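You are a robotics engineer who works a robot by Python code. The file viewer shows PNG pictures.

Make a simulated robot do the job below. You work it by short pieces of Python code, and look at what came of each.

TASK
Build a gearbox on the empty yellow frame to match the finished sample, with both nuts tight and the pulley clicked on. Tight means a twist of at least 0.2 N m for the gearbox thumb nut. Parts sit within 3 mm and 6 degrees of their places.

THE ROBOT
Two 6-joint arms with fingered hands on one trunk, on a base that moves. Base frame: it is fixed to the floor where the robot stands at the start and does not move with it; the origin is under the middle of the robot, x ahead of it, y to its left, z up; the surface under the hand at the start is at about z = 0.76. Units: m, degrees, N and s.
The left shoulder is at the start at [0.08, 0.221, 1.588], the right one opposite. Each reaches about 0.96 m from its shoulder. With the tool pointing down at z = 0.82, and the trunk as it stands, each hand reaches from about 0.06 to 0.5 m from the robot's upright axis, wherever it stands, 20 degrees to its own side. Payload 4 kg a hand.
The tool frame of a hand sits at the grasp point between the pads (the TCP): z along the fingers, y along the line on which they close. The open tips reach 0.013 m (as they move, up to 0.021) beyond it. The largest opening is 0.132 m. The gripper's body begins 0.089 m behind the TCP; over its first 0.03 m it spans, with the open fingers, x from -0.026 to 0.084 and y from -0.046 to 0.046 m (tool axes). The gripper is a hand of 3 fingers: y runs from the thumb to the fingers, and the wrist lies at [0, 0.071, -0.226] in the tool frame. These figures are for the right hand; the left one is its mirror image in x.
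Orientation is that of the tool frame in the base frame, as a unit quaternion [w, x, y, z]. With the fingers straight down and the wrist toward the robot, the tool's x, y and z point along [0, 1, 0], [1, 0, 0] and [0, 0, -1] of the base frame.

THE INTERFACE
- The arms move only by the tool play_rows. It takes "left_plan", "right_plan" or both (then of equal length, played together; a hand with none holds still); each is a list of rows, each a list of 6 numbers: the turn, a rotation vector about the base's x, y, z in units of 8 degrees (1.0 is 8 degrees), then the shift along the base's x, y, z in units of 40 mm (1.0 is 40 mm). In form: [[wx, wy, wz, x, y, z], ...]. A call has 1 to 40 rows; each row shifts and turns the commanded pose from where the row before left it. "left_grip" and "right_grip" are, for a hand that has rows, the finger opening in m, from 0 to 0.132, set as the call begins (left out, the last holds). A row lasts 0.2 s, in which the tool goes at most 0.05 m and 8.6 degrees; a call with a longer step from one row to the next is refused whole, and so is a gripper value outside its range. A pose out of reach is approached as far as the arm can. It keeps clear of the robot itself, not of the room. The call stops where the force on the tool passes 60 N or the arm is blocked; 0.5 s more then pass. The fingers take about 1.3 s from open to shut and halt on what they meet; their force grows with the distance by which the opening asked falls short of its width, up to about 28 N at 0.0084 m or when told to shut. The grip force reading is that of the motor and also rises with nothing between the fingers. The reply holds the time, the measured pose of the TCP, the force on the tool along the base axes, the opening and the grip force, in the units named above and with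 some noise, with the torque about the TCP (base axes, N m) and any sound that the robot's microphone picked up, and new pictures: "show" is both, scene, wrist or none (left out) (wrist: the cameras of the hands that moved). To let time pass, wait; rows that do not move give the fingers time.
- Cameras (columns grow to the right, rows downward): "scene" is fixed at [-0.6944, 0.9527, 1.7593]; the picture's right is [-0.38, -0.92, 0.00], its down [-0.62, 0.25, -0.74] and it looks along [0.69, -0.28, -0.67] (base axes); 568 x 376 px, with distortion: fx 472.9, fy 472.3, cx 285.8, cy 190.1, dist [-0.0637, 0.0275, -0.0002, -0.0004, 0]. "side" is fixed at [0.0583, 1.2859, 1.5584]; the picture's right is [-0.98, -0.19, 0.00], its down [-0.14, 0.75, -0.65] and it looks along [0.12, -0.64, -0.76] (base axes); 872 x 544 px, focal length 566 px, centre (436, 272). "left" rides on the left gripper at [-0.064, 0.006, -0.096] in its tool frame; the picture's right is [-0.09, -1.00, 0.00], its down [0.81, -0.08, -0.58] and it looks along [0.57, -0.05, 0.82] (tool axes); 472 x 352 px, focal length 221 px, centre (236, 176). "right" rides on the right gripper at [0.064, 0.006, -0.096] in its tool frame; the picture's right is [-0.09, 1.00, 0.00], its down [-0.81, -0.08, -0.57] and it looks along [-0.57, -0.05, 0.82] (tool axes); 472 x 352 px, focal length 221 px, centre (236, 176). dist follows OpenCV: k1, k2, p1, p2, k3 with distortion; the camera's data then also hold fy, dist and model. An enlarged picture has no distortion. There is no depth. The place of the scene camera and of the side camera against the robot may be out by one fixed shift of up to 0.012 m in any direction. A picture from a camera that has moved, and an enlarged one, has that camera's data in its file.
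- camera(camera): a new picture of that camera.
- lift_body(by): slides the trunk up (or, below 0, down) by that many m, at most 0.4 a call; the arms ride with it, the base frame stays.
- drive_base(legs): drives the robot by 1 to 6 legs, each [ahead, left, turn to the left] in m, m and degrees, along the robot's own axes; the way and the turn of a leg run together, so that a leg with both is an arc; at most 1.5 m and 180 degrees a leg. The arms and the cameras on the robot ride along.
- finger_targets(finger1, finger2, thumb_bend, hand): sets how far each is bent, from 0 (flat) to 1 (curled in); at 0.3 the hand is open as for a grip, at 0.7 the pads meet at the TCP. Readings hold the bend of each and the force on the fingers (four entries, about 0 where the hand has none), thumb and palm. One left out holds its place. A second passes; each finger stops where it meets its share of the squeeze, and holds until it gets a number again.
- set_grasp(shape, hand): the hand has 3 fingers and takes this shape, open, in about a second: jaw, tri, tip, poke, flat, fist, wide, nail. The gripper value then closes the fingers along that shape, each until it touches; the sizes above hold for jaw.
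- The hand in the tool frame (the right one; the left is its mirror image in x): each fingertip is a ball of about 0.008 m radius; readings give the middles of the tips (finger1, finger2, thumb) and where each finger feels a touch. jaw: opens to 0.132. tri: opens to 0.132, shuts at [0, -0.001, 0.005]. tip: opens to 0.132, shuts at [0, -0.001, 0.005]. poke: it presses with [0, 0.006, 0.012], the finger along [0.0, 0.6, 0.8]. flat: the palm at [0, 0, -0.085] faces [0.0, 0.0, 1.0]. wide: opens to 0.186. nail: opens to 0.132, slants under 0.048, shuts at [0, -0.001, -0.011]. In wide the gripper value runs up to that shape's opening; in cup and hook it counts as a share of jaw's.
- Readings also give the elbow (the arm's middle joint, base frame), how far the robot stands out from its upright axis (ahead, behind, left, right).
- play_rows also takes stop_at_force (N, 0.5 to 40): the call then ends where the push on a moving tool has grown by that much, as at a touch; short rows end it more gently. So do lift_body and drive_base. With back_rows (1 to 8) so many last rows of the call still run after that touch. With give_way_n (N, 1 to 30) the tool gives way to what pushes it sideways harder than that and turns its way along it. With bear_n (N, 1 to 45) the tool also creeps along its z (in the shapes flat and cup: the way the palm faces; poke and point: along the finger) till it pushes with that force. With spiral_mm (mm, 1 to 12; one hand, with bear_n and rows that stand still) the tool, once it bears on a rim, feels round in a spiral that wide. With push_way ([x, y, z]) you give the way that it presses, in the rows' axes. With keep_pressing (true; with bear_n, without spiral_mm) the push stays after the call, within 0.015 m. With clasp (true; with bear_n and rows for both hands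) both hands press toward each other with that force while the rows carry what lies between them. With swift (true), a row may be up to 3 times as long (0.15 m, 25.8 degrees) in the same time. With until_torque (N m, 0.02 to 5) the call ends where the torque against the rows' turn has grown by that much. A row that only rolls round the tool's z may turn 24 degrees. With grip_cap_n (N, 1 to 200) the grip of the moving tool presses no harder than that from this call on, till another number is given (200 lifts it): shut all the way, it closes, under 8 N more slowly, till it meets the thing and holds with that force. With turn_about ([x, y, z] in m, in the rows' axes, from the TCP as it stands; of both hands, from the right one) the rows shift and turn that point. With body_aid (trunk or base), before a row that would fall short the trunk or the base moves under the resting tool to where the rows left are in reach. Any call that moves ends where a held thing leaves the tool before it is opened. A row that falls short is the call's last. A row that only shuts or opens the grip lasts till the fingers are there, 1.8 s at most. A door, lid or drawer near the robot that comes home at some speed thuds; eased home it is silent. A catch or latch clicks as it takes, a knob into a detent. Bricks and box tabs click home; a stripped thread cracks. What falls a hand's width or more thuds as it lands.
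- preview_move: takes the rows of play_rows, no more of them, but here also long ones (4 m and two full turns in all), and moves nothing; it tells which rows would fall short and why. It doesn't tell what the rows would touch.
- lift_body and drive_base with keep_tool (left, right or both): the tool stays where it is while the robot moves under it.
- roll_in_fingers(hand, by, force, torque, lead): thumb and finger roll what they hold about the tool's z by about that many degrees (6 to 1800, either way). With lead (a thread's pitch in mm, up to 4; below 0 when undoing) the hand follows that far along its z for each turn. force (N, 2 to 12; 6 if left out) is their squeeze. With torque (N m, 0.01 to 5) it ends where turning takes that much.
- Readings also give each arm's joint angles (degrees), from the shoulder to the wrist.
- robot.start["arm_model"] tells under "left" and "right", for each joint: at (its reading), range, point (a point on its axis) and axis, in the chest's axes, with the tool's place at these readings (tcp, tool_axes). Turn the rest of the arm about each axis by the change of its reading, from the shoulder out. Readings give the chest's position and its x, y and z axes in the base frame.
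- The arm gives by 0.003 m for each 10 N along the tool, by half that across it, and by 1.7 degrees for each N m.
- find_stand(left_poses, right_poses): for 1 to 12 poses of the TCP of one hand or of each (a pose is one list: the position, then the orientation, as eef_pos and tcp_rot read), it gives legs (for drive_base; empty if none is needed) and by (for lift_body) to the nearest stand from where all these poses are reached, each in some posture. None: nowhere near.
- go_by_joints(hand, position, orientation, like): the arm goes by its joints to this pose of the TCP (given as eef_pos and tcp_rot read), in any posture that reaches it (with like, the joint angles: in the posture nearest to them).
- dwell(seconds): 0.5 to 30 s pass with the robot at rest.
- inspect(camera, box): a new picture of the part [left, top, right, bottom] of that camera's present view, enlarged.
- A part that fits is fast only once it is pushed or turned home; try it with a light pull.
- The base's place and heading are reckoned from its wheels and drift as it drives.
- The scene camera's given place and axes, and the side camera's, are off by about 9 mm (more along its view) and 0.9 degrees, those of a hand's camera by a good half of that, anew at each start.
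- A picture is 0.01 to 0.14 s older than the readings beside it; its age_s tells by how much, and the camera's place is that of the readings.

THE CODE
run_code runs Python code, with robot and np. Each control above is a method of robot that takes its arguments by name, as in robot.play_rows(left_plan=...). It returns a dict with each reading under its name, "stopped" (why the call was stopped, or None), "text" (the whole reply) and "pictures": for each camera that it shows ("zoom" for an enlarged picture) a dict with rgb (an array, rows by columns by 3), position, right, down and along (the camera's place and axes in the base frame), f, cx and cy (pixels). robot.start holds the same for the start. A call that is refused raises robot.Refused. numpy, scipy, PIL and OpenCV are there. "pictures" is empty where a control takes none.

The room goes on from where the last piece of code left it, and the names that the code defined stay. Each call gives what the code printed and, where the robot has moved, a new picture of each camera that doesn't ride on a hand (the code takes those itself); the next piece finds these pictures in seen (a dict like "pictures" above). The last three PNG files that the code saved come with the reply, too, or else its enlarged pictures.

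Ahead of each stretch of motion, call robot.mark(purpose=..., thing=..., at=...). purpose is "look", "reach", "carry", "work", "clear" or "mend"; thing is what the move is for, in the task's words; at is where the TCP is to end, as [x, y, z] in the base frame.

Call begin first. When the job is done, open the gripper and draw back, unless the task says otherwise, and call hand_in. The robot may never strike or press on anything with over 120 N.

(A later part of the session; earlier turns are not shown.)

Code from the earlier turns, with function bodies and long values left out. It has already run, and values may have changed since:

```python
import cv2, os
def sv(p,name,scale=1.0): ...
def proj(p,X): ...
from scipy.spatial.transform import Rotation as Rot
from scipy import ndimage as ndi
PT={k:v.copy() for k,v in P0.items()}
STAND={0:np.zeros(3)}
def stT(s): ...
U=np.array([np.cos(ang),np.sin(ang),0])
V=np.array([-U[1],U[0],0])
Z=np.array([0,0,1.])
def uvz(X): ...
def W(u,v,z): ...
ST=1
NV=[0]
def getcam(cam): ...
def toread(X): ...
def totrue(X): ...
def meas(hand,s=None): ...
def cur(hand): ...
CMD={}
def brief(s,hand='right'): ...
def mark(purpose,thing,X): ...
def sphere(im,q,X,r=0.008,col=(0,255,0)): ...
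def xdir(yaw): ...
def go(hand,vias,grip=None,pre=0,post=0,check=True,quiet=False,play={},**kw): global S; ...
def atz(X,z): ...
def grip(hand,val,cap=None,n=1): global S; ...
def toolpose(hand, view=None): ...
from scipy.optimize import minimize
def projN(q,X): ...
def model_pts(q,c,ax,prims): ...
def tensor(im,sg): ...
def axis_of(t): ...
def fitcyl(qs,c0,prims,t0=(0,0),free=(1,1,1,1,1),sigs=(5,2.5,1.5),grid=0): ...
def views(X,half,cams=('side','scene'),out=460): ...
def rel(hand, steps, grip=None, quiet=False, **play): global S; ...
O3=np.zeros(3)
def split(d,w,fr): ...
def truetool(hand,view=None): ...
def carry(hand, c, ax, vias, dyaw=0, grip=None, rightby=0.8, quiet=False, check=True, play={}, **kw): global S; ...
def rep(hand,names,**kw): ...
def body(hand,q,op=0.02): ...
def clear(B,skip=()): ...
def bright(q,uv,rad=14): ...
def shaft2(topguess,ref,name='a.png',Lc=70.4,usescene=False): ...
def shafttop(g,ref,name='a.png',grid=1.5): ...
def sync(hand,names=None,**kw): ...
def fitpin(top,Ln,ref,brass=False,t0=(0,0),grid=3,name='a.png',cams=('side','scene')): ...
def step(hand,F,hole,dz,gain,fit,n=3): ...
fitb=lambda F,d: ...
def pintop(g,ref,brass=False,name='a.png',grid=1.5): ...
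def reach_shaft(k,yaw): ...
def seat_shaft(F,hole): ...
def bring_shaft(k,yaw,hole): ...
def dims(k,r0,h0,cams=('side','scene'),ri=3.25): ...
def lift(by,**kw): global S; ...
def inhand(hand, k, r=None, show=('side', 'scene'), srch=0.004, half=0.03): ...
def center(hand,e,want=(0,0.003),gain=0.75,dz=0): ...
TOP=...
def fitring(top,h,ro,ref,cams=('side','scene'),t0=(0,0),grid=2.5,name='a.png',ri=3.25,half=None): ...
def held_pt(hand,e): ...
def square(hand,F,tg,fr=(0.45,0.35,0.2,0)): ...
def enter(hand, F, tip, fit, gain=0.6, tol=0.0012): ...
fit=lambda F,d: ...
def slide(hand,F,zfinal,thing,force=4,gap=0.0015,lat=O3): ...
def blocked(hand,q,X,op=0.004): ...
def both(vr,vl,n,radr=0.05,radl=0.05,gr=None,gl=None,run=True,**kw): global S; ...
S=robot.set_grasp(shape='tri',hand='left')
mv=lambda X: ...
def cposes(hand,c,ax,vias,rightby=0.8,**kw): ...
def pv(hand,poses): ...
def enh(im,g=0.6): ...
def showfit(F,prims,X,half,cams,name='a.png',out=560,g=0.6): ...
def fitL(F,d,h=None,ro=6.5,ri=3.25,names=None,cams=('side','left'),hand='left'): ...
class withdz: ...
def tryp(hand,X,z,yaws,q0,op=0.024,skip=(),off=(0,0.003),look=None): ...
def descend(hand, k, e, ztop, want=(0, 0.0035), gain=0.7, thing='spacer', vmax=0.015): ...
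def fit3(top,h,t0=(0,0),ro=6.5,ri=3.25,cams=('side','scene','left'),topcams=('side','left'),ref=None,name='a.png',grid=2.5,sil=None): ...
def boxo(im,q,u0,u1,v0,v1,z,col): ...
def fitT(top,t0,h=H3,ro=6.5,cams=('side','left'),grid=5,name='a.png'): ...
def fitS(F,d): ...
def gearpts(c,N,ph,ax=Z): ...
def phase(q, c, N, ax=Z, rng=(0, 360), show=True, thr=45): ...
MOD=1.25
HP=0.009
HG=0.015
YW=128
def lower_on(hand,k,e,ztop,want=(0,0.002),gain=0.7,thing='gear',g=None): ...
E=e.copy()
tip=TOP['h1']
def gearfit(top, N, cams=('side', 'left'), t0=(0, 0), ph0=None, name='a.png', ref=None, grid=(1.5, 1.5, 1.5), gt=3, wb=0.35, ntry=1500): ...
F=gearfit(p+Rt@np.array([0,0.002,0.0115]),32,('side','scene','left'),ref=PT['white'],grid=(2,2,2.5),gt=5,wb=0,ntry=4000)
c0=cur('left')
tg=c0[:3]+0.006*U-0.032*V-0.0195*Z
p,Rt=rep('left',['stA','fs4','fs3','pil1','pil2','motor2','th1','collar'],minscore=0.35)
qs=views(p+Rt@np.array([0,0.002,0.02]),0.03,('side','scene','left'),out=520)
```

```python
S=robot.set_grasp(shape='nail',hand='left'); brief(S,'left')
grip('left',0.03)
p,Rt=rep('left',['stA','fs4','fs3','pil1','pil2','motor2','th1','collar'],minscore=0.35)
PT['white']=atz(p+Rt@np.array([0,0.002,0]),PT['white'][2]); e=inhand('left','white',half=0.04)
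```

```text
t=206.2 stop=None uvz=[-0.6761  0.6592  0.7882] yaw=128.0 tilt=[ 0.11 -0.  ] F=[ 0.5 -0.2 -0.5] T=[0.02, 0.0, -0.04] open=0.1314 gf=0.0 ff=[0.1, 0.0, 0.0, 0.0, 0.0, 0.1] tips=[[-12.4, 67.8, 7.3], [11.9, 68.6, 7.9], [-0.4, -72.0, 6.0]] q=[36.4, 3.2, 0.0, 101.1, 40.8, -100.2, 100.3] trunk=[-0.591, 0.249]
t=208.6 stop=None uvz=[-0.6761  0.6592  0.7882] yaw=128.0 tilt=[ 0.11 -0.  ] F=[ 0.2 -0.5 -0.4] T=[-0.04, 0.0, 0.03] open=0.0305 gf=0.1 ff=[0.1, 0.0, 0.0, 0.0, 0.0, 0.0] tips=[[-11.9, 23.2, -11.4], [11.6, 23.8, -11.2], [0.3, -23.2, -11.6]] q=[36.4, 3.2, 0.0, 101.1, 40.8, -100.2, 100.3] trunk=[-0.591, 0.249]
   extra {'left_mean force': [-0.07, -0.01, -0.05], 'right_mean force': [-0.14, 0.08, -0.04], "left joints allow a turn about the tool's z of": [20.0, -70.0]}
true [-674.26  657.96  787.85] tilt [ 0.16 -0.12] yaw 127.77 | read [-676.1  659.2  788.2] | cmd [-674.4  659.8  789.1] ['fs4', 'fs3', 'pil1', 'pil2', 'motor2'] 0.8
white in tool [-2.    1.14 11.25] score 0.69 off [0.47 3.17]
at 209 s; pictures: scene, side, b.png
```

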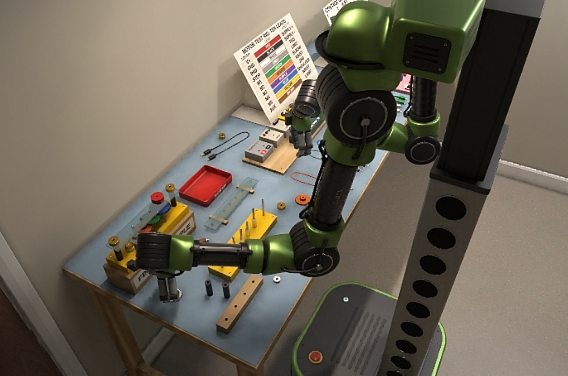

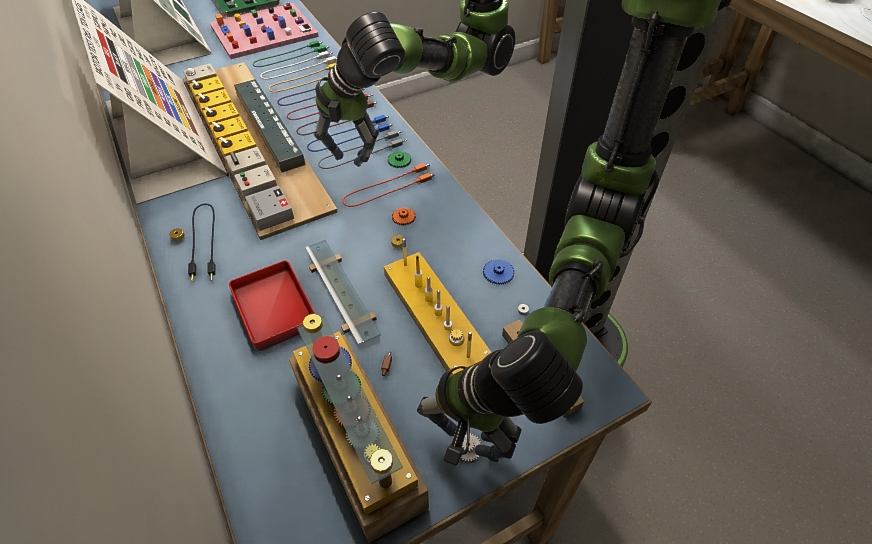

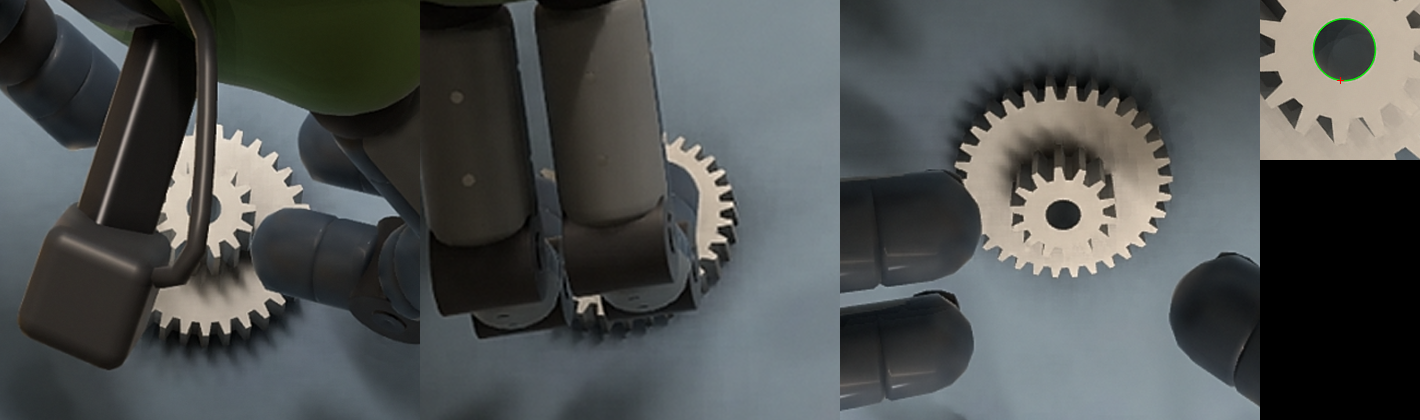

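```python
PT['white']=p+Rt@e; PT['white'][2]=PT['orange'][2]
ims=[]
for cam,tp in(('left',(0.012,0.0235,-0.008)),('left',(0,-0.0235,-0.008)),('side',(0,-0.0235,-0.008)),('side',(-0.012,0.0235,-0.008))):
    q=views(p+Rt@np.array(tp),0.016,(cam,),out=420)[0]; im=enh(q['rgb'],.5)
    s=np.sign(tp[1]); ce=p+Rt@np.array([tp[0],tp[1],-0.0113]); sphere(im,q,ce)
    for dy in(0,2,4,6,8):
        for dx in(-4,0,4):
            uv=proj(q,ce+Rt@np.array([dx,-s*dy,8.6])/1000); cv2.circle(im,(int(uv[0]),int(uv[1])),1,(255,0,255),-1)
    ims.append(im)
sv(np.hstack(ims),'a.png')
```

```text
at 209 s; pictures: a.png
```

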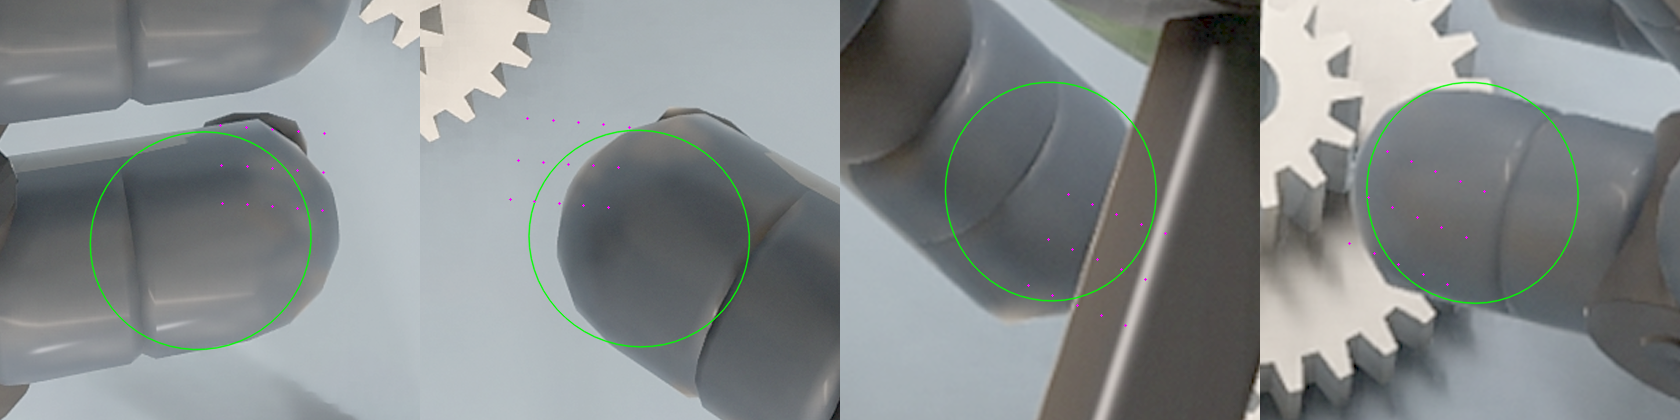

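```python
Rt=stT(STAND[ST])[0]@CMD['left'][1]; d=Rt@np.array([e[0]-0,e[1]-0.002,0])*0.8; d[2]=-(e[2]+0.009+0.0024-0.0015)
mark('mend','white gear',cur('left')[:3]+d-0.002*Z)
rel('left',[(d*[0.7,0.7,0.35],O3),(d*[0.3,0.3,0.35],O3),(d*[0,0,0.2],O3),(d*[0,0,0.1],O3),(O3,O3)],grip=0.023)
e=inhand('left','white',half=0.03)
```

```text
t=209.8 stop=None uvz=[-0.6767  0.6614  0.7673] yaw=128.0 tilt=[ 0.11 -0.  ] F=[-0.5  0.5  0.3] T=[0.01, -0.04, 0.03] open=0.023 gf=0.2 ff=[0.0, 0.0, 0.0, 0.0, 0.1, 0.0] tips=[[-11.6, 18.8, -10.4], [12.5, 19.6, -11.5], [0.5, -19.2, -12.2]] q=[36.4, 3.2, 0.0, 97.6, 40.5, -97.5, 98.1] trunk=[-0.591, 0.249]
   extra {"left joints allow a turn about the tool's z of": [30.0, -70.0]}
white in tool [-0.06  1.43 -9.84] score 0.6 off [0.61 1.28]
at 210 s; pictures: scene, side, b.png
```

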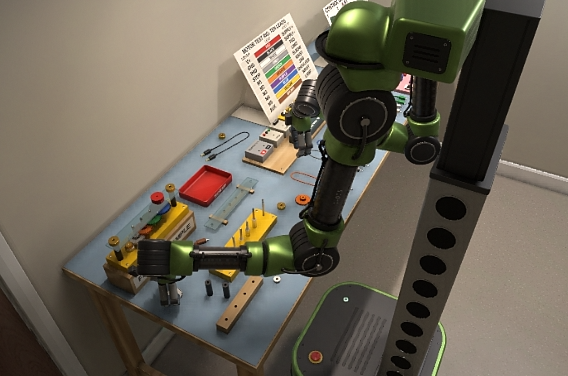

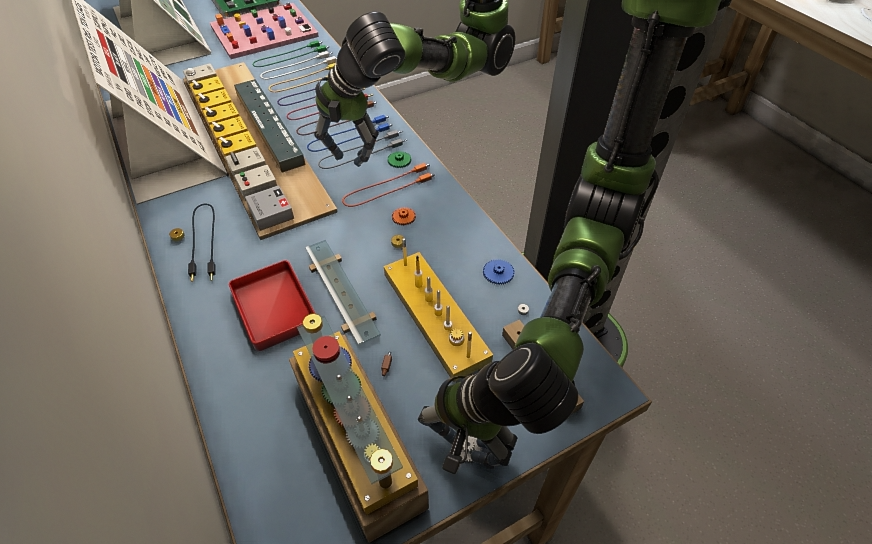

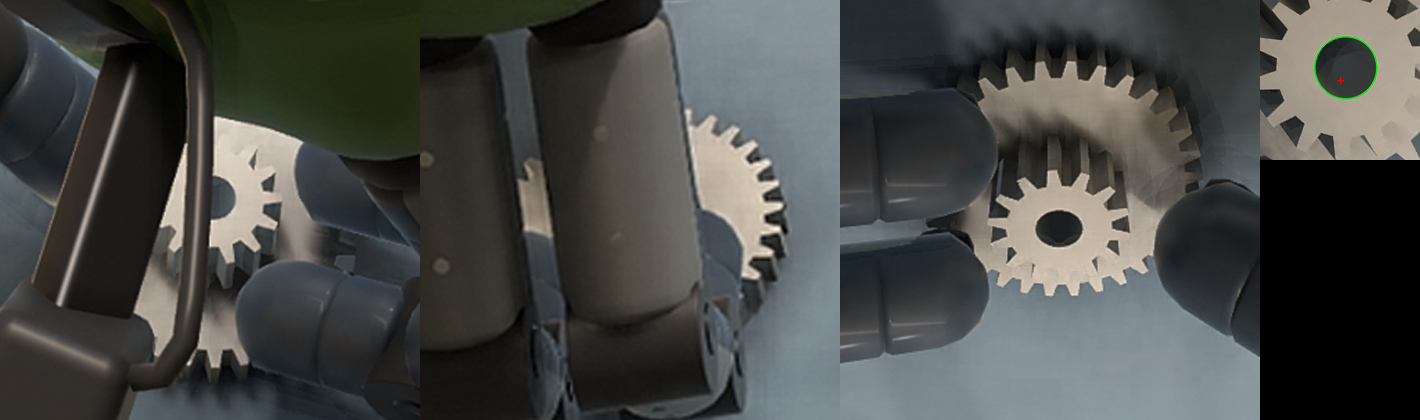

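```python
rel('left',[(O3,O3)]*3,bear_n=3)
e=inhand('left','white',half=0.03)
```

```text
t=210.9 stop=None uvz=[-0.677   0.6615  0.7636] yaw=128.0 tilt=[ 0.11 -0.  ] F=[-1.1 -0.  -0.1] T=[-0.03, -0.02, 0.0] open=0.0231 gf=0.1 ff=[0.0, 0.0, 0.0, 0.0, 0.1, 0.0] tips=[[-12.0, 20.3, -9.5], [11.2, 20.4, -9.9], [-0.1, -20.1, -11.8]] q=[36.4, 3.1, 0.0, 97.2, 40.4, -97.1, 97.7] trunk=[-0.591, 0.249]
   extra {'left_mean force': [0.13, -0.04, 0.19], 'right_mean force': [0.11, -0.07, -0.13], "left joints allow a turn about the tool's z of": [30.0, -70.0]}
white in tool [  0.82   1.22 -11.65] score 0.57 off [1.88 0.38]
at 211 s; pictures: scene, side, b.png
```

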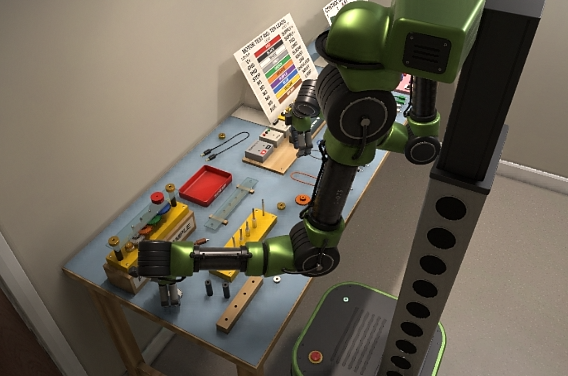

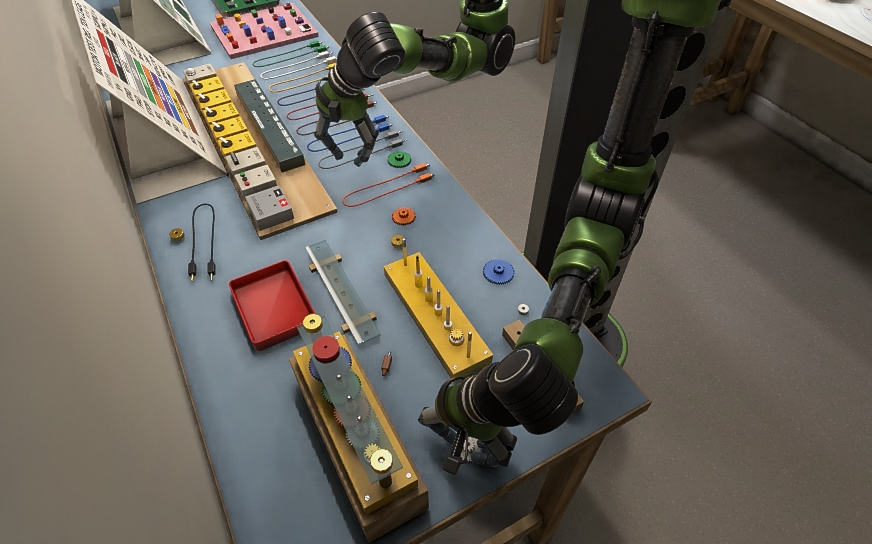

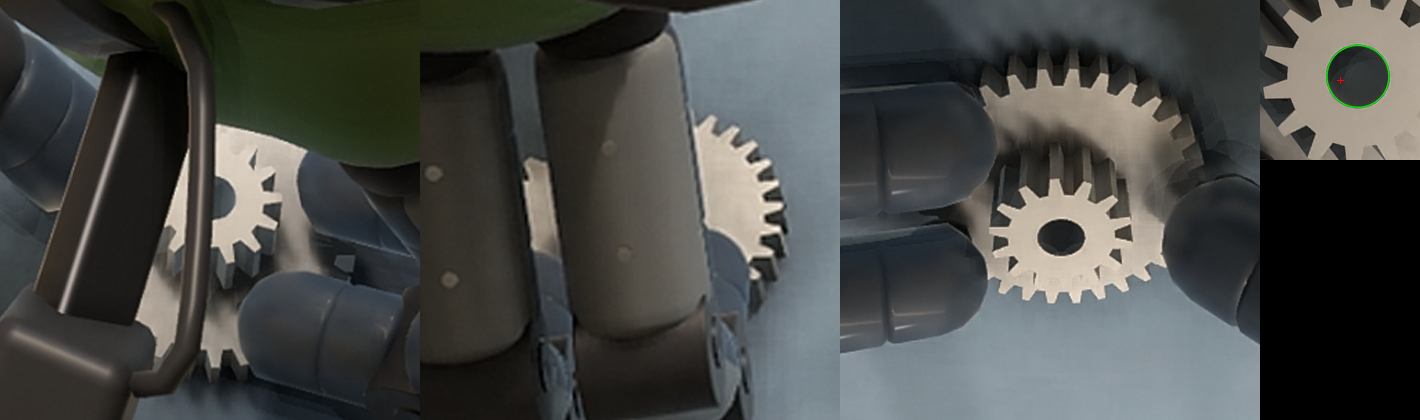

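```python
def gear_in_tool(hand,e0,N,name='a.png',grid=(1,1,2),gt=2,t0=None,ph0=None,wb=0.35,new=True,ntry=1500):
    if new: getcam(hand); NV[0]+=1
    p,Rt=truetool(hand)
    F=gearfit(p+Rt@np.array(e0),N,(hand,),ref=p,grid=grid,gt=gt,name=name,t0=(0,0) if t0 is None else t0,ph0=ph0,wb=wb,ntry=ntry); e=Rt.T@(F['top']-p); print('   in tool',(e*1000).round(2),'axis in tool',np.degrees((Rt.T@F['ax'])[:2]).round(2)); return e,F
e2,F=gear_in_tool('left',e,32,gt=0.3)
p,Rt=rep('left',['stA','fs4','fs3','pil1','pil2','motor2','th1','collar'],minscore=0.35)
print((Rt.T@(PT['white']-p)*1000).round(2))
```

```text
top [-1.22 -0.55 13.01] foot [-1.26 -0.63 -1.99] tilt [0.14 0.3 ] phase 5.15 0.829
   in tool [ -0.27   1.31 -13.01] axis in tool [ 0.06 -0.26]
true [-673.99  660.55  765.13] tilt [ 0.1  -0.19] yaw 128.01 | read [-677.   661.5  763.6] | cmd None [] 0
[ -0.05   2.93 -11.66]
at 211 s; pictures: a.png
```

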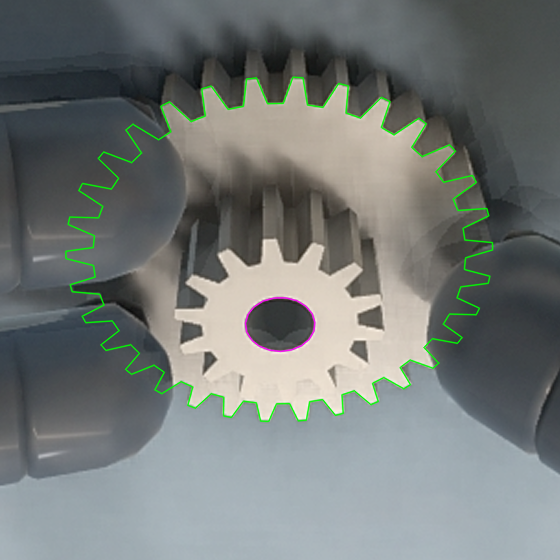

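```python
CMD['left']=(toread(p),stT(STAND[ST])[0].T@Rt)
rel('left',[(0.0022*Z,O3)],quiet=True)
grip('left',0.0165)
e2,F=gear_in_tool('left',e2+[0,0,0.0022],32,gt=0.3,grid=(1,1,1),ph0=5.15,ntry=400)
```

```text
t=212.2 stop=None uvz=[-0.6769  0.6618  0.766 ] yaw=128.0 tilt=[ 0.11 -0.  ] F=[ 0.1  0.2 -0.1] T=[0.03, 0.03, 0.02] open=0.0177 gf=0.0 ff=[0.0, 0.0, 0.1, 0.1, 0.0, 0.0] tips=[[-12.4, 16.9, -11.5], [11.7, 16.9, -10.3], [0.3, -17.7, -11.5]] q=[36.4, 3.2, 0.0, 97.4, 40.4, -97.4, 97.9] trunk=[-0.591, 0.249]
   extra {'left_mean force': [0.12, 0.14, -0.08], 'right_mean force': [-0.14, -0.21, -0.39], "left joints allow a turn about the tool's z of": [30.0, -70.0]}
top [-0.93 -1.2  10.81] foot [-0.88 -1.11 -4.19] tilt [-0.21 -0.32] phase 5.12 0.774
   in tool [  0.41   1.46 -10.81] axis in tool [0.34 0.32]
at 212 s; pictures: scene, side, a.png
```

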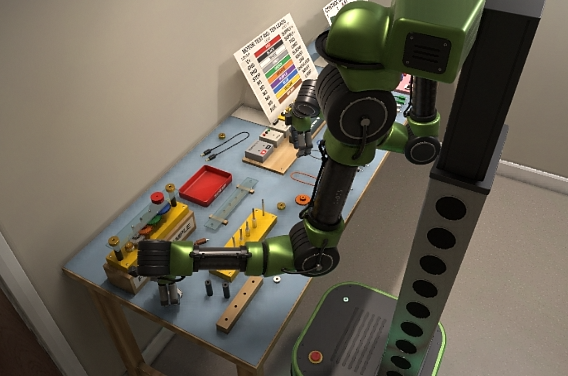

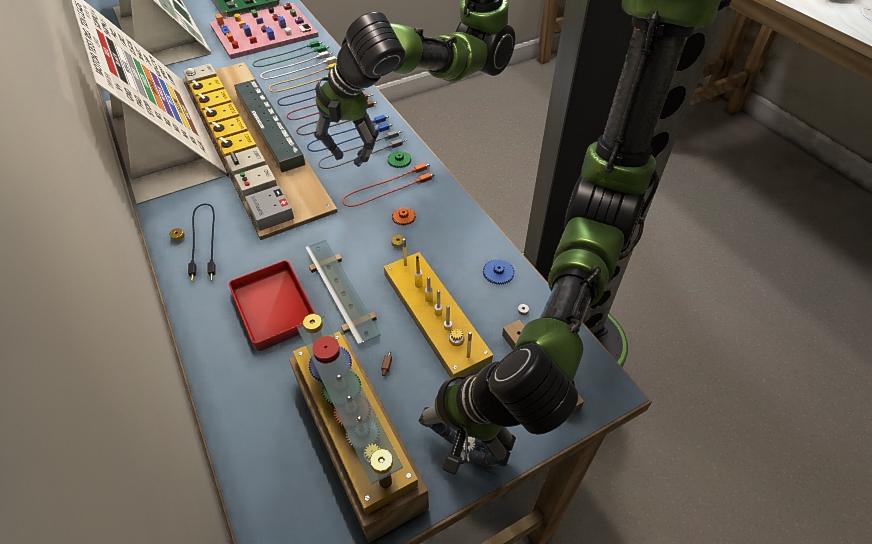

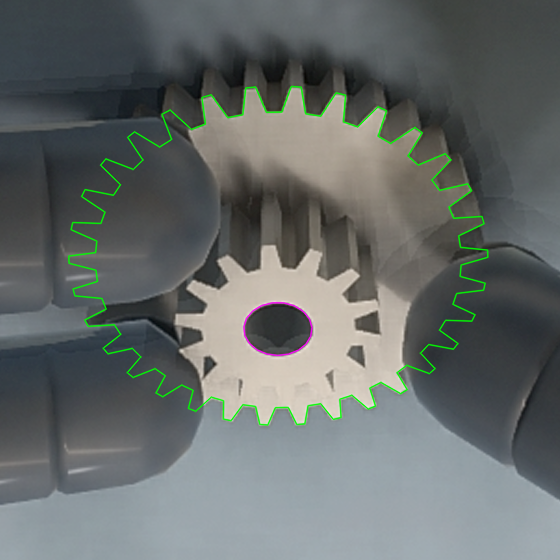

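```python
rel('left',[(O3,O3)]*4,bear_n=3)
e2,F=gear_in_tool('left',e2-[0,0,0.001],32,gt=0.3,grid=(1,1,1.5),ph0=5.15,ntry=400)
```

```text
t=213.2 stop=None uvz=[-0.6763  0.6622  0.765 ] yaw=128.0 tilt=[0.12 0.11] F=[1.  1.  3.4] T=[-0.01, -0.04, 0.0] open=0.0166 gf=0.0 ff=[0.0, 0.1, 0.0, 0.0, 2.9, 0.0] tips=[[-12.4, 16.9, -11.5], [12.0, 16.1, -10.7], [0.5, -16.4, -12.3]] q=[36.4, 3.2, 0.0, 97.1, 40.5, -97.1, 97.7] trunk=[-0.591, 0.249]
   extra {'left_mean force': [0.43, 0.5, 1.15], 'left_touch': [None, None, [0.0007, -0.0145, -0.0012]], 'right_mean force': [-0.38, 0.18, 0.19], "left joints allow a turn about the tool's z of": [30.0, -70.0]}
top [-1.05 -1.4  12.23] foot [-1.14 -1.55 -2.77] tilt [0.35 0.59] phase 5.1 0.77
   in tool [  0.51   1.68 -12.22] axis in tool [-0.03 -0.65]
at 213 s; pictures: scene, side, a.png
```

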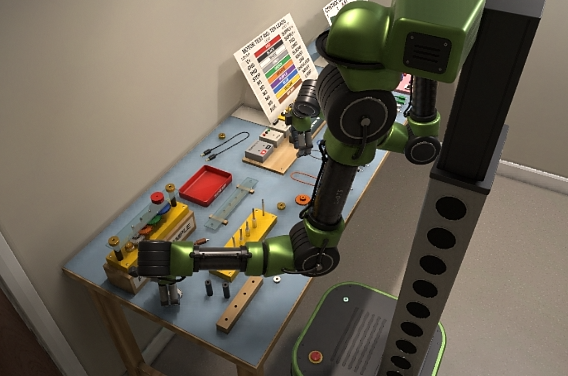

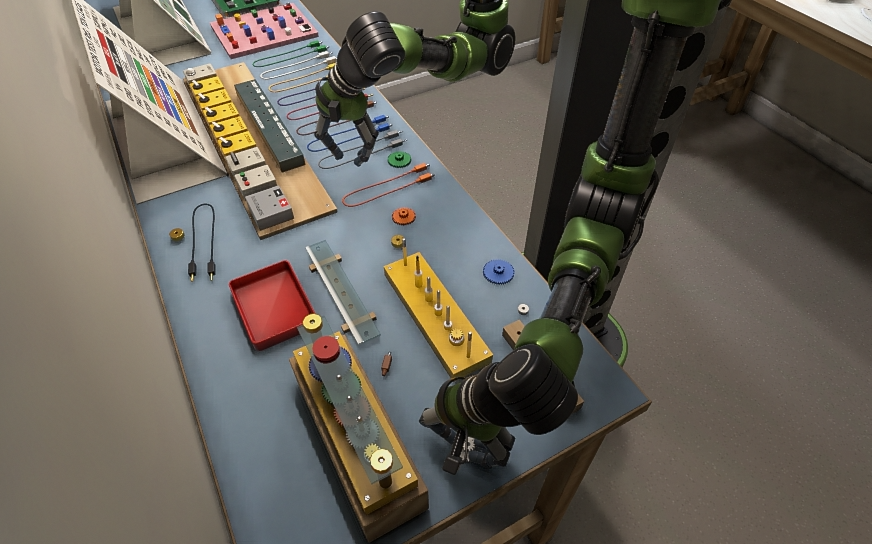

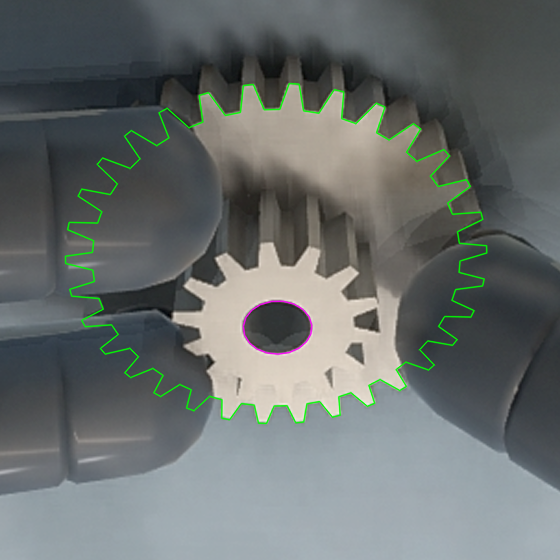

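```python
rel('left',[(O3,O3)]*1,grip=0.0,bear_n=2.5,grip_cap_n=6)
e2,F=gear_in_tool('left',e2,32,gt=3,grid=(2,2,1.5),ntry=2000)
```

```text
t=214.3 stop=None uvz=[-0.6768  0.6621  0.764 ] yaw=128.0 tilt=[ 0.23 -0.  ] F=[ 0.3 -1.3  1.3] T=[-0.04, 0.02, -0.01] open=0.0074 gf=4.7 ff=[2.2, 3.8, 0.1, 0.0, 5.2, 0.0] tips=[[-12.3, 9.6, -10.8], [12.0, 13.7, -11.2], [-0.2, -12.1, -13.8]] q=[36.4, 3.2, 0.0, 97.0, 40.4, -97.1, 97.6] trunk=[-0.591, 0.249]
   extra {'left_touch': [[-0.0064, 0.005, -0.0114], [0.0069, 0.0074, -0.0051], [0.0, -0.005, -0.0106]], "left joints allow a turn about the tool's z of": [30.0, -70.0]}
top [-1.69 -0.53 13.18] foot [-1.73 -0.51 -1.82] tilt [ 0.14 -0.1 ] phase 4.1 0.714
   in tool [ -0.56   1.67 -13.19] axis in tool [ 0.44 -0.01]
at 214 s; pictures: scene, side, a.png
```

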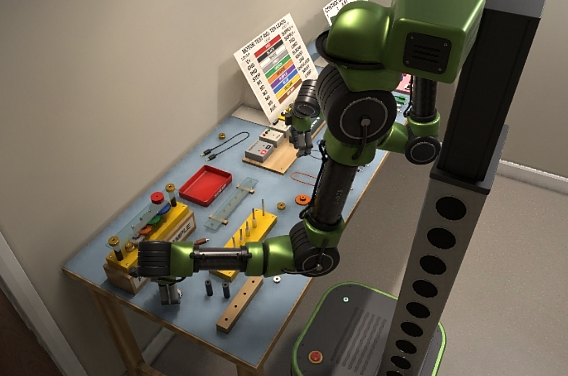

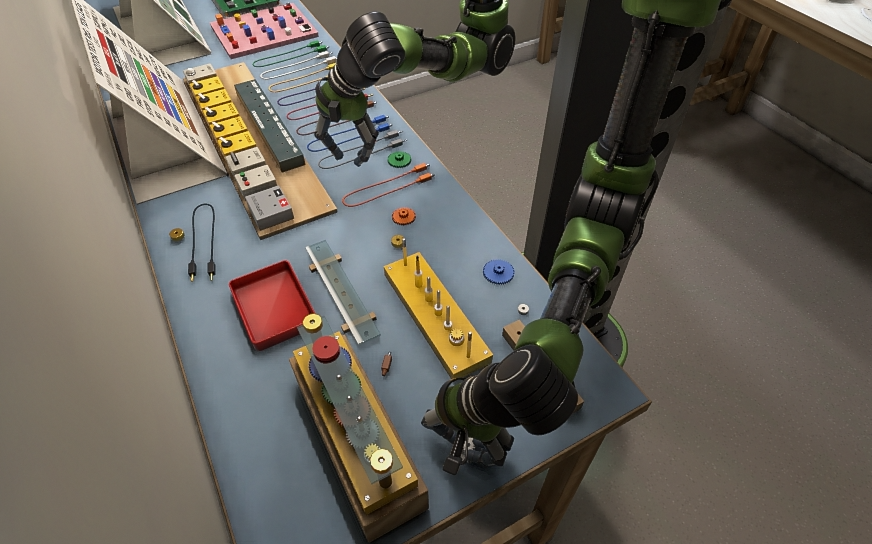

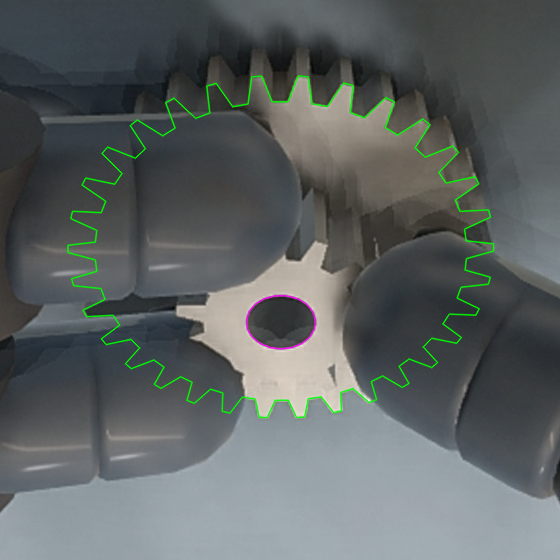

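```python
p,Rt=truetool('left'); CMD['left']=(toread(p),stT(STAND[ST])[0].T@Rt)
mark('carry','white gear',tip+0.01*Z)
rel('left',[(0.004*Z,O3),(0.008*Z,O3),(0.008*Z,O3),(0.006*Z,O3)])
e2,F=gear_in_tool('left',e2,32,gt=4,grid=(2,2,2.5),ntry=2500)
```

```text
t=215.7 stop=None uvz=[-0.6765  0.6618  0.7896] yaw=128.0 tilt=[0. 0.] F=[ 0.5 -1.2  0.1] T=[-0.01, 0.0, 0.01] open=0.0067 gf=4.6 ff=[1.7, 2.9, 0.0, 0.0, 4.2, 0.0] tips=[[-12.3, 9.6, -10.8], [11.8, 13.1, -9.8], [-0.2, -12.1, -13.8]] q=[36.3, 3.6, 0.0, 100.9, 40.8, -100.2, 100.5] trunk=[-0.591, 0.249]
   extra {'left_touch': [[-0.0057, 0.0068, -0.0107], [0.0068, 0.0072, -0.0078], [-0.0013, -0.0054, -0.0093]], "left joints allow a turn about the tool's z of": [20.0, -70.0]}
top [-1.71 -1.03 12.16] foot [-2.   -0.45 -2.83] tilt [ 1.11 -2.21] phase 5.09 0.672
   in tool [ -0.19   1.98 -12.16] axis in tool [2.66 0.51]
at 216 s; pictures: scene, side, a.png
```

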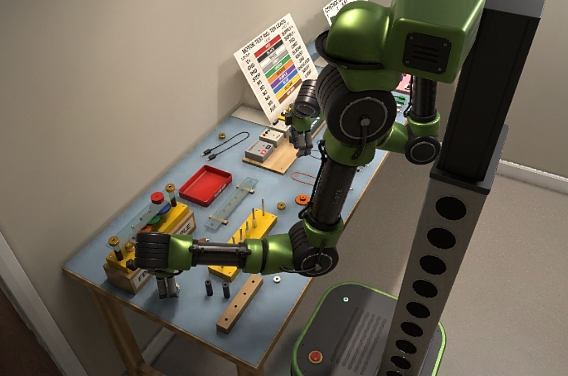

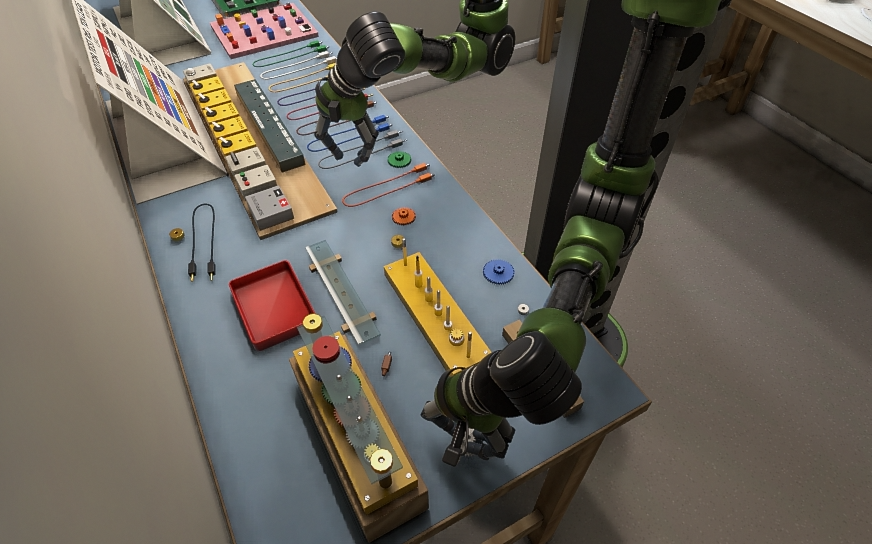

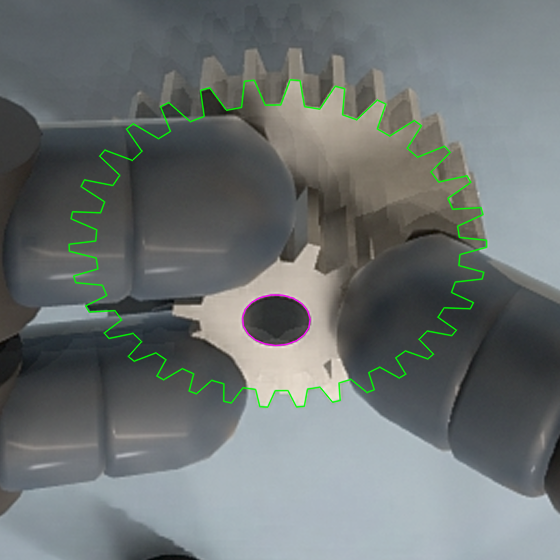

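```python
E=e2.copy(); p,Rt=truetool('left'); c=held_pt('left',E)-HG*F['ax']; AX=Rt.T@F['ax']
def want_phase(php,N): return (-(14/N)*php+180/N+180/N)%(360/N)-180/N
PHM=9.85; print(want_phase(PHM,32)); dy=want_phase(PHM,32)-F['ph']+3*11.25
VW=[(atz(c,0.835),0),(W(-0.60,0.63,0.885),14),(tip+0.035*Z,dy),(tip+0.005*Z,dy)]
carry('left',c,F['ax'],VW,rad=[0.035,0.05,0.025],vmax=0.035)
LN=['th3','fs1','fs2','fs3','fs4','nutA','orange','collar','stA','blue','green','stB']
p,Rt=rep('left',LN,minscore=0.35,show='b.png')
F=gearfit(p+Rt@E,32,('side','scene','left'),grid=(1,1,1),gt=2,ph0=1.3,ntry=600)
```

```text
1.3156249999999998
10 rows; off target mm [ 0.7 -0.7 -1.3]
t=218.1 stop=None uvz=[-0.49    0.5888  0.851 ] yaw=158.0 tilt=[ 1.89 -1.41] F=[-0.3  0.1  0.2] T=[0.0, 0.02, -0.01] open=0.0068 gf=5.9 ff=[2.7, 4.4, 0.0, 0.0, 4.9, 0.0] tips=[[-12.3, 9.6, -10.8], [11.8, 13.5, -10.6], [0.5, -11.9, -11.4]] q=[7.8, -20.0, 0.0, 134.0, 20.5, -79.9, 153.4] trunk=[-0.591, 0.249]
   extra {'left_touch': [[-0.0066, 0.0063, -0.0093], [0.0073, 0.0086, -0.0063], [0.0002, -0.0052, -0.0096]], "left joints allow a turn about the tool's z of": [60.0, -10.0]}
true [-489.42  586.91  851.46] tilt [ 1.96 -1.44] yaw 157.9 | read [-490.   588.8  851. ] | cmd [-490.7  589.6  852.3] ['th3', 'fs1', 'fs2', 'fs3', 'nutA', 'orange', 'collar', 'stA', 'green'] 0.9
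top [ 0.98 -2.35 19.51] foot [ 0.79 -2.59  4.51] tilt [0.71 0.9 ] phase 1.77 0.524
at 218 s; pictures: scene, side, b.png, a.png
```

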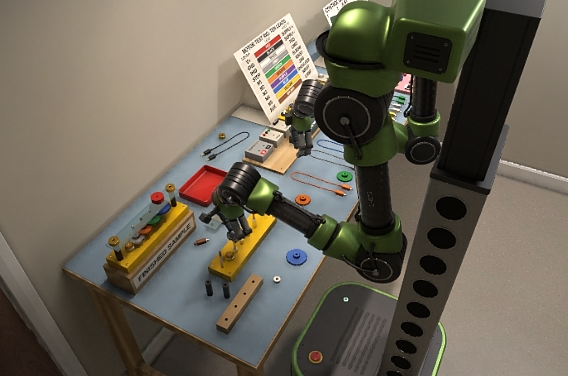

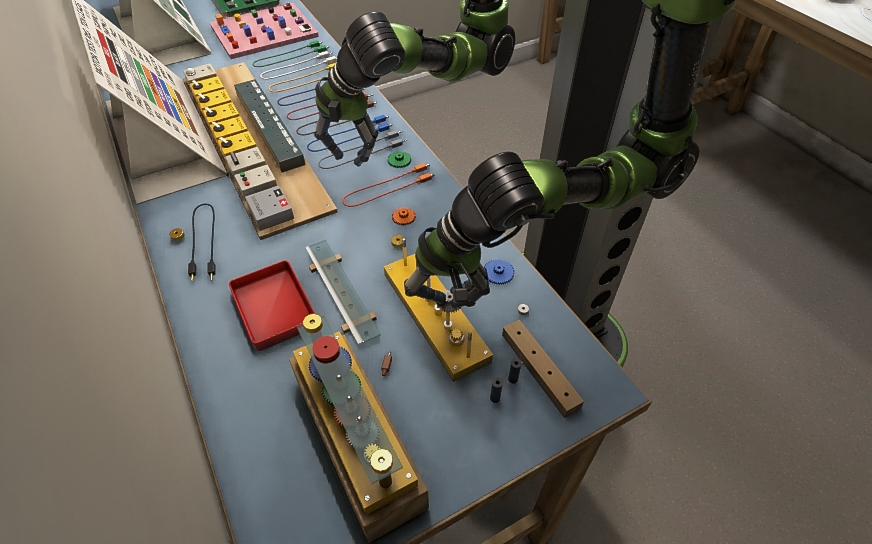

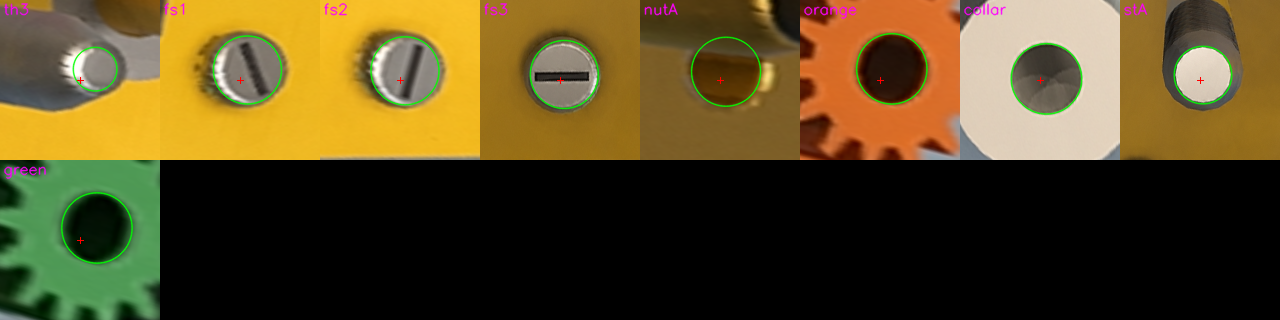

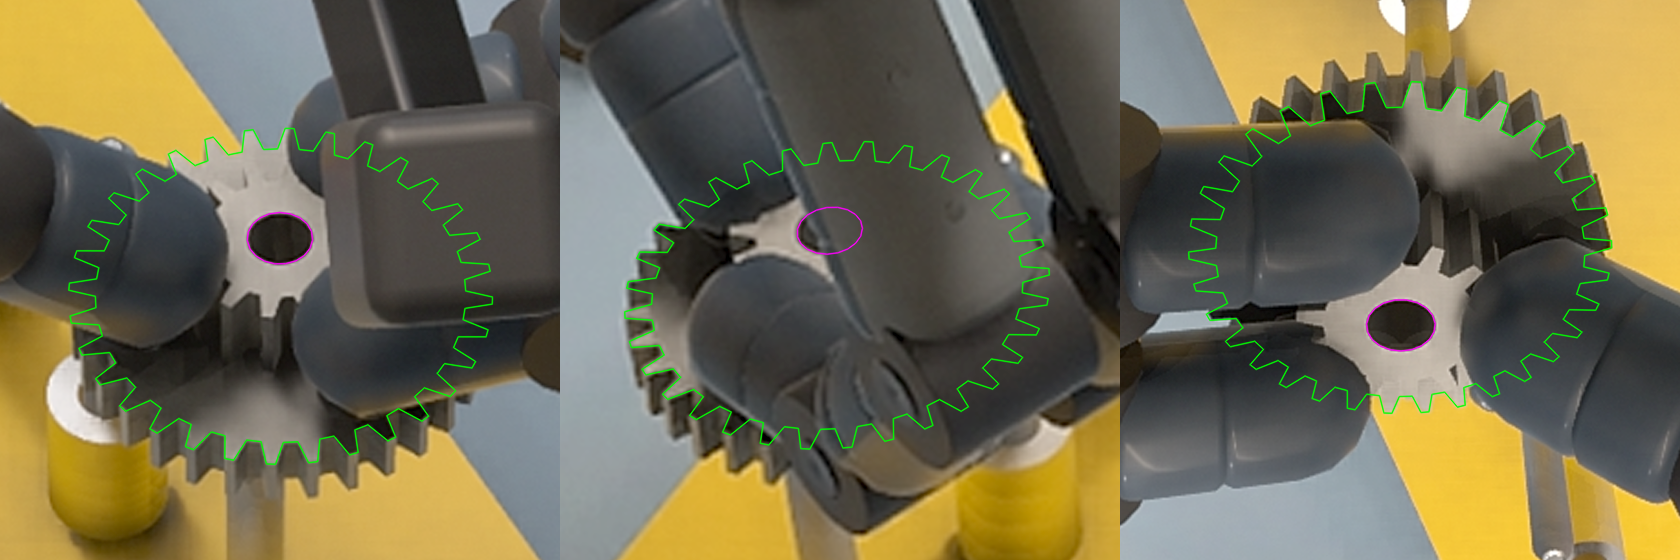

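```python
def shaftlean(h,z0,z1,cams=('side','scene'),name='b.png',Ls=0.058):
    qs=views(PT[h]+(z0+z1)/2000*Z,0.02,cams,out=460)
    G=fitcyl(qs,PT[h],[('sil',z0,z1,3.0)],free=(0,0,0,1,1),sigs=(3,1.5),grid=1.5); sv(np.hstack(G['ims']),name)
    t=PT[h]+G['ax']*Ls; print(h,'tip',(uvz(t-PT[h])*1000).round(2),round(G['score'],2)); return t
t1=shaftlean('h1',13,34)
```

```text
h1 tip [-1.97  1.77 57.94] 0.57
at 218 s; pictures: b.png
```

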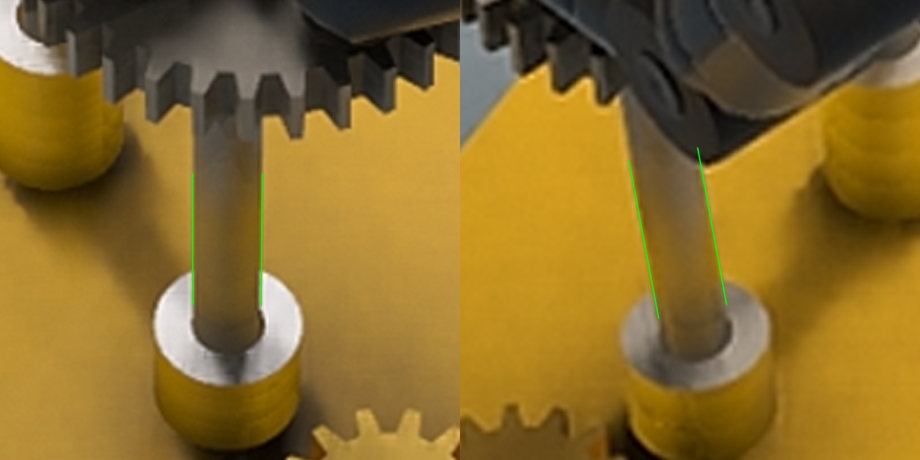

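```python
def shaftlean(h,z0,z1,cams=('side','scene'),name='b.png',Ls=0.058,piv=0.006):
    qs=views(PT[h]+(z0+z1)/2000*Z,0.02,cams,out=460)
    G=fitcyl(qs,PT[h]-piv*Z,[('sil',z0+piv*1000,z1+piv*1000,3.0)],free=(0,0,0,1,1),sigs=(3,1.5),grid=2.5); sv(np.hstack(G['ims']),name)
    t=G['c']+G['ax']*(Ls+piv); print(h,'tip',(uvz(t-PT[h])*1000).round(2),'lean',G['tilt'].round(2),round(G['score'],2)); return t
t1=shaftlean('h1',13,25); t1=shaftlean('h1',25,38); t1=shaftlean('h1',13,38)
t2=shaftlean('h2',20,40,name='a.png'); t3=pintop(TOP['h3'],PT['h3'],name='c.png'); t4=pintop(TOP['h4'],PT['h4'],brass=True,name='c.png')
```

```text
h1 tip [-2.    1.46 57.95] lean [-1.8  1.3] 0.62
h1 tip [-1.77  1.51 57.96] lean [-1.59  1.35] 0.54
h1 tip [-1.77  1.59 57.96] lean [-1.58  1.42] 0.56
h2 tip [-1.3   2.53 57.94] lean [-1.17  2.26] 0.11
top [ 0.08 -0.21 57.17] 0.29
top [-0.46  2.04 73.69] 0.26
at 218 s; pictures: b.png, a.png, c.png
```

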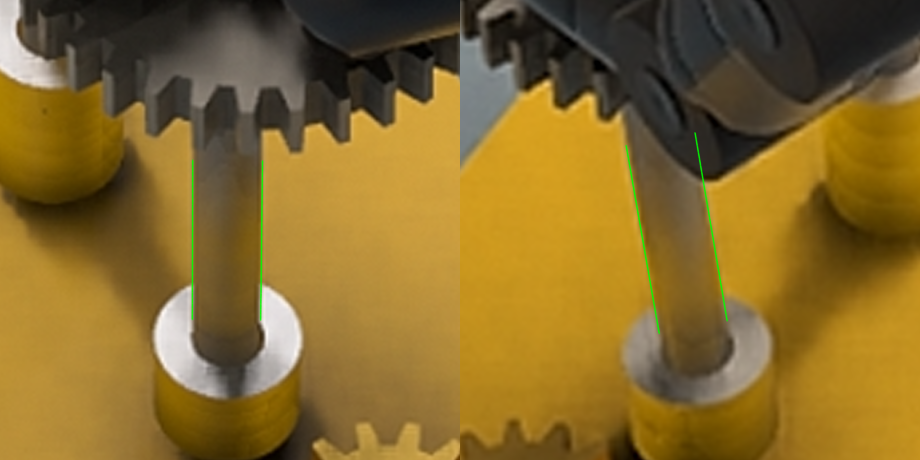

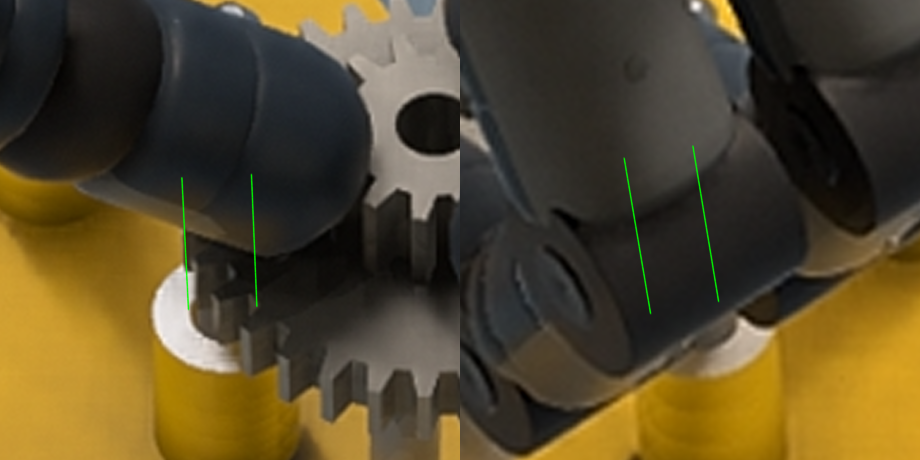

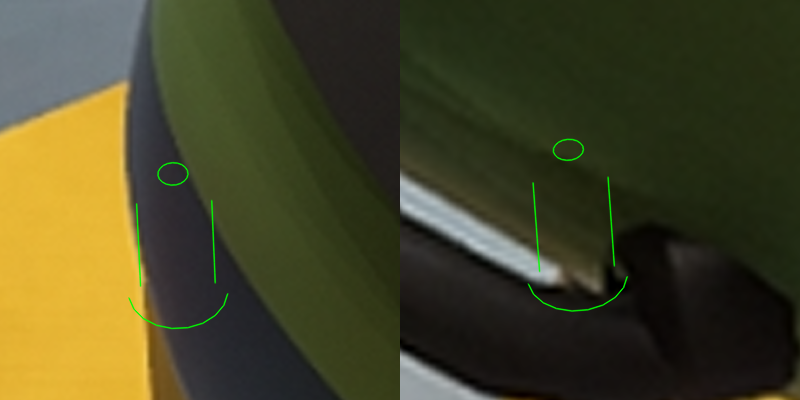

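```python
tip=t1.copy(); TOP['h1']=t1.copy(); PT['th1']=t1.copy()
def squareg(hand,F,tg,dph=0,fr=(0.45,0.35,0.2,0)):
    p=totrue((CMD.get(hand) or meas(hand))[0]); w=np.cross(F['ax'],Z)+np.radians(dph)*Z
    d=tg+Rot.from_rotvec(w).apply(p-F['c'])-p; rel(hand,split(d,w,fr),quiet=True)
def fitG(F,d,N=32,hand='left',cams=('side','scene','left')):
    if hand in cams: rep(hand,LN,minscore=0.35)
    return gearfit(F['top']+d,N,cams,t0=F['tilt'],grid=(1.3,1.3,1.3),gt=1.5,ph0=F['ph'],ntry=500)
mark('carry','white gear',tip+0.002*Z)
squareg('left',F,tip+0.0025*Z,dph=1.32-F['ph'])
F=fitG(dict(top=tip+(0.0025+HG)*Z,tilt=np.zeros(2),ph=1.32),O3)
```

```text
true [-491.88  591.52  850.7 ] tilt [ 2.78 -0.53] yaw 157.86 | read [-492.3  593.6  850.2] | cmd [-493.4  593.9  850.4] ['th3', 'fs1', 'fs2', 'fs3', 'nutA', 'orange', 'collar', 'stA', 'green'] 0.9
top [ 0.27  0.21 18.57] foot [0.36 0.26 3.57] tilt [-0.36 -0.19] phase 1.85 0.502
at 219 s; pictures: scene, side, a.png
```

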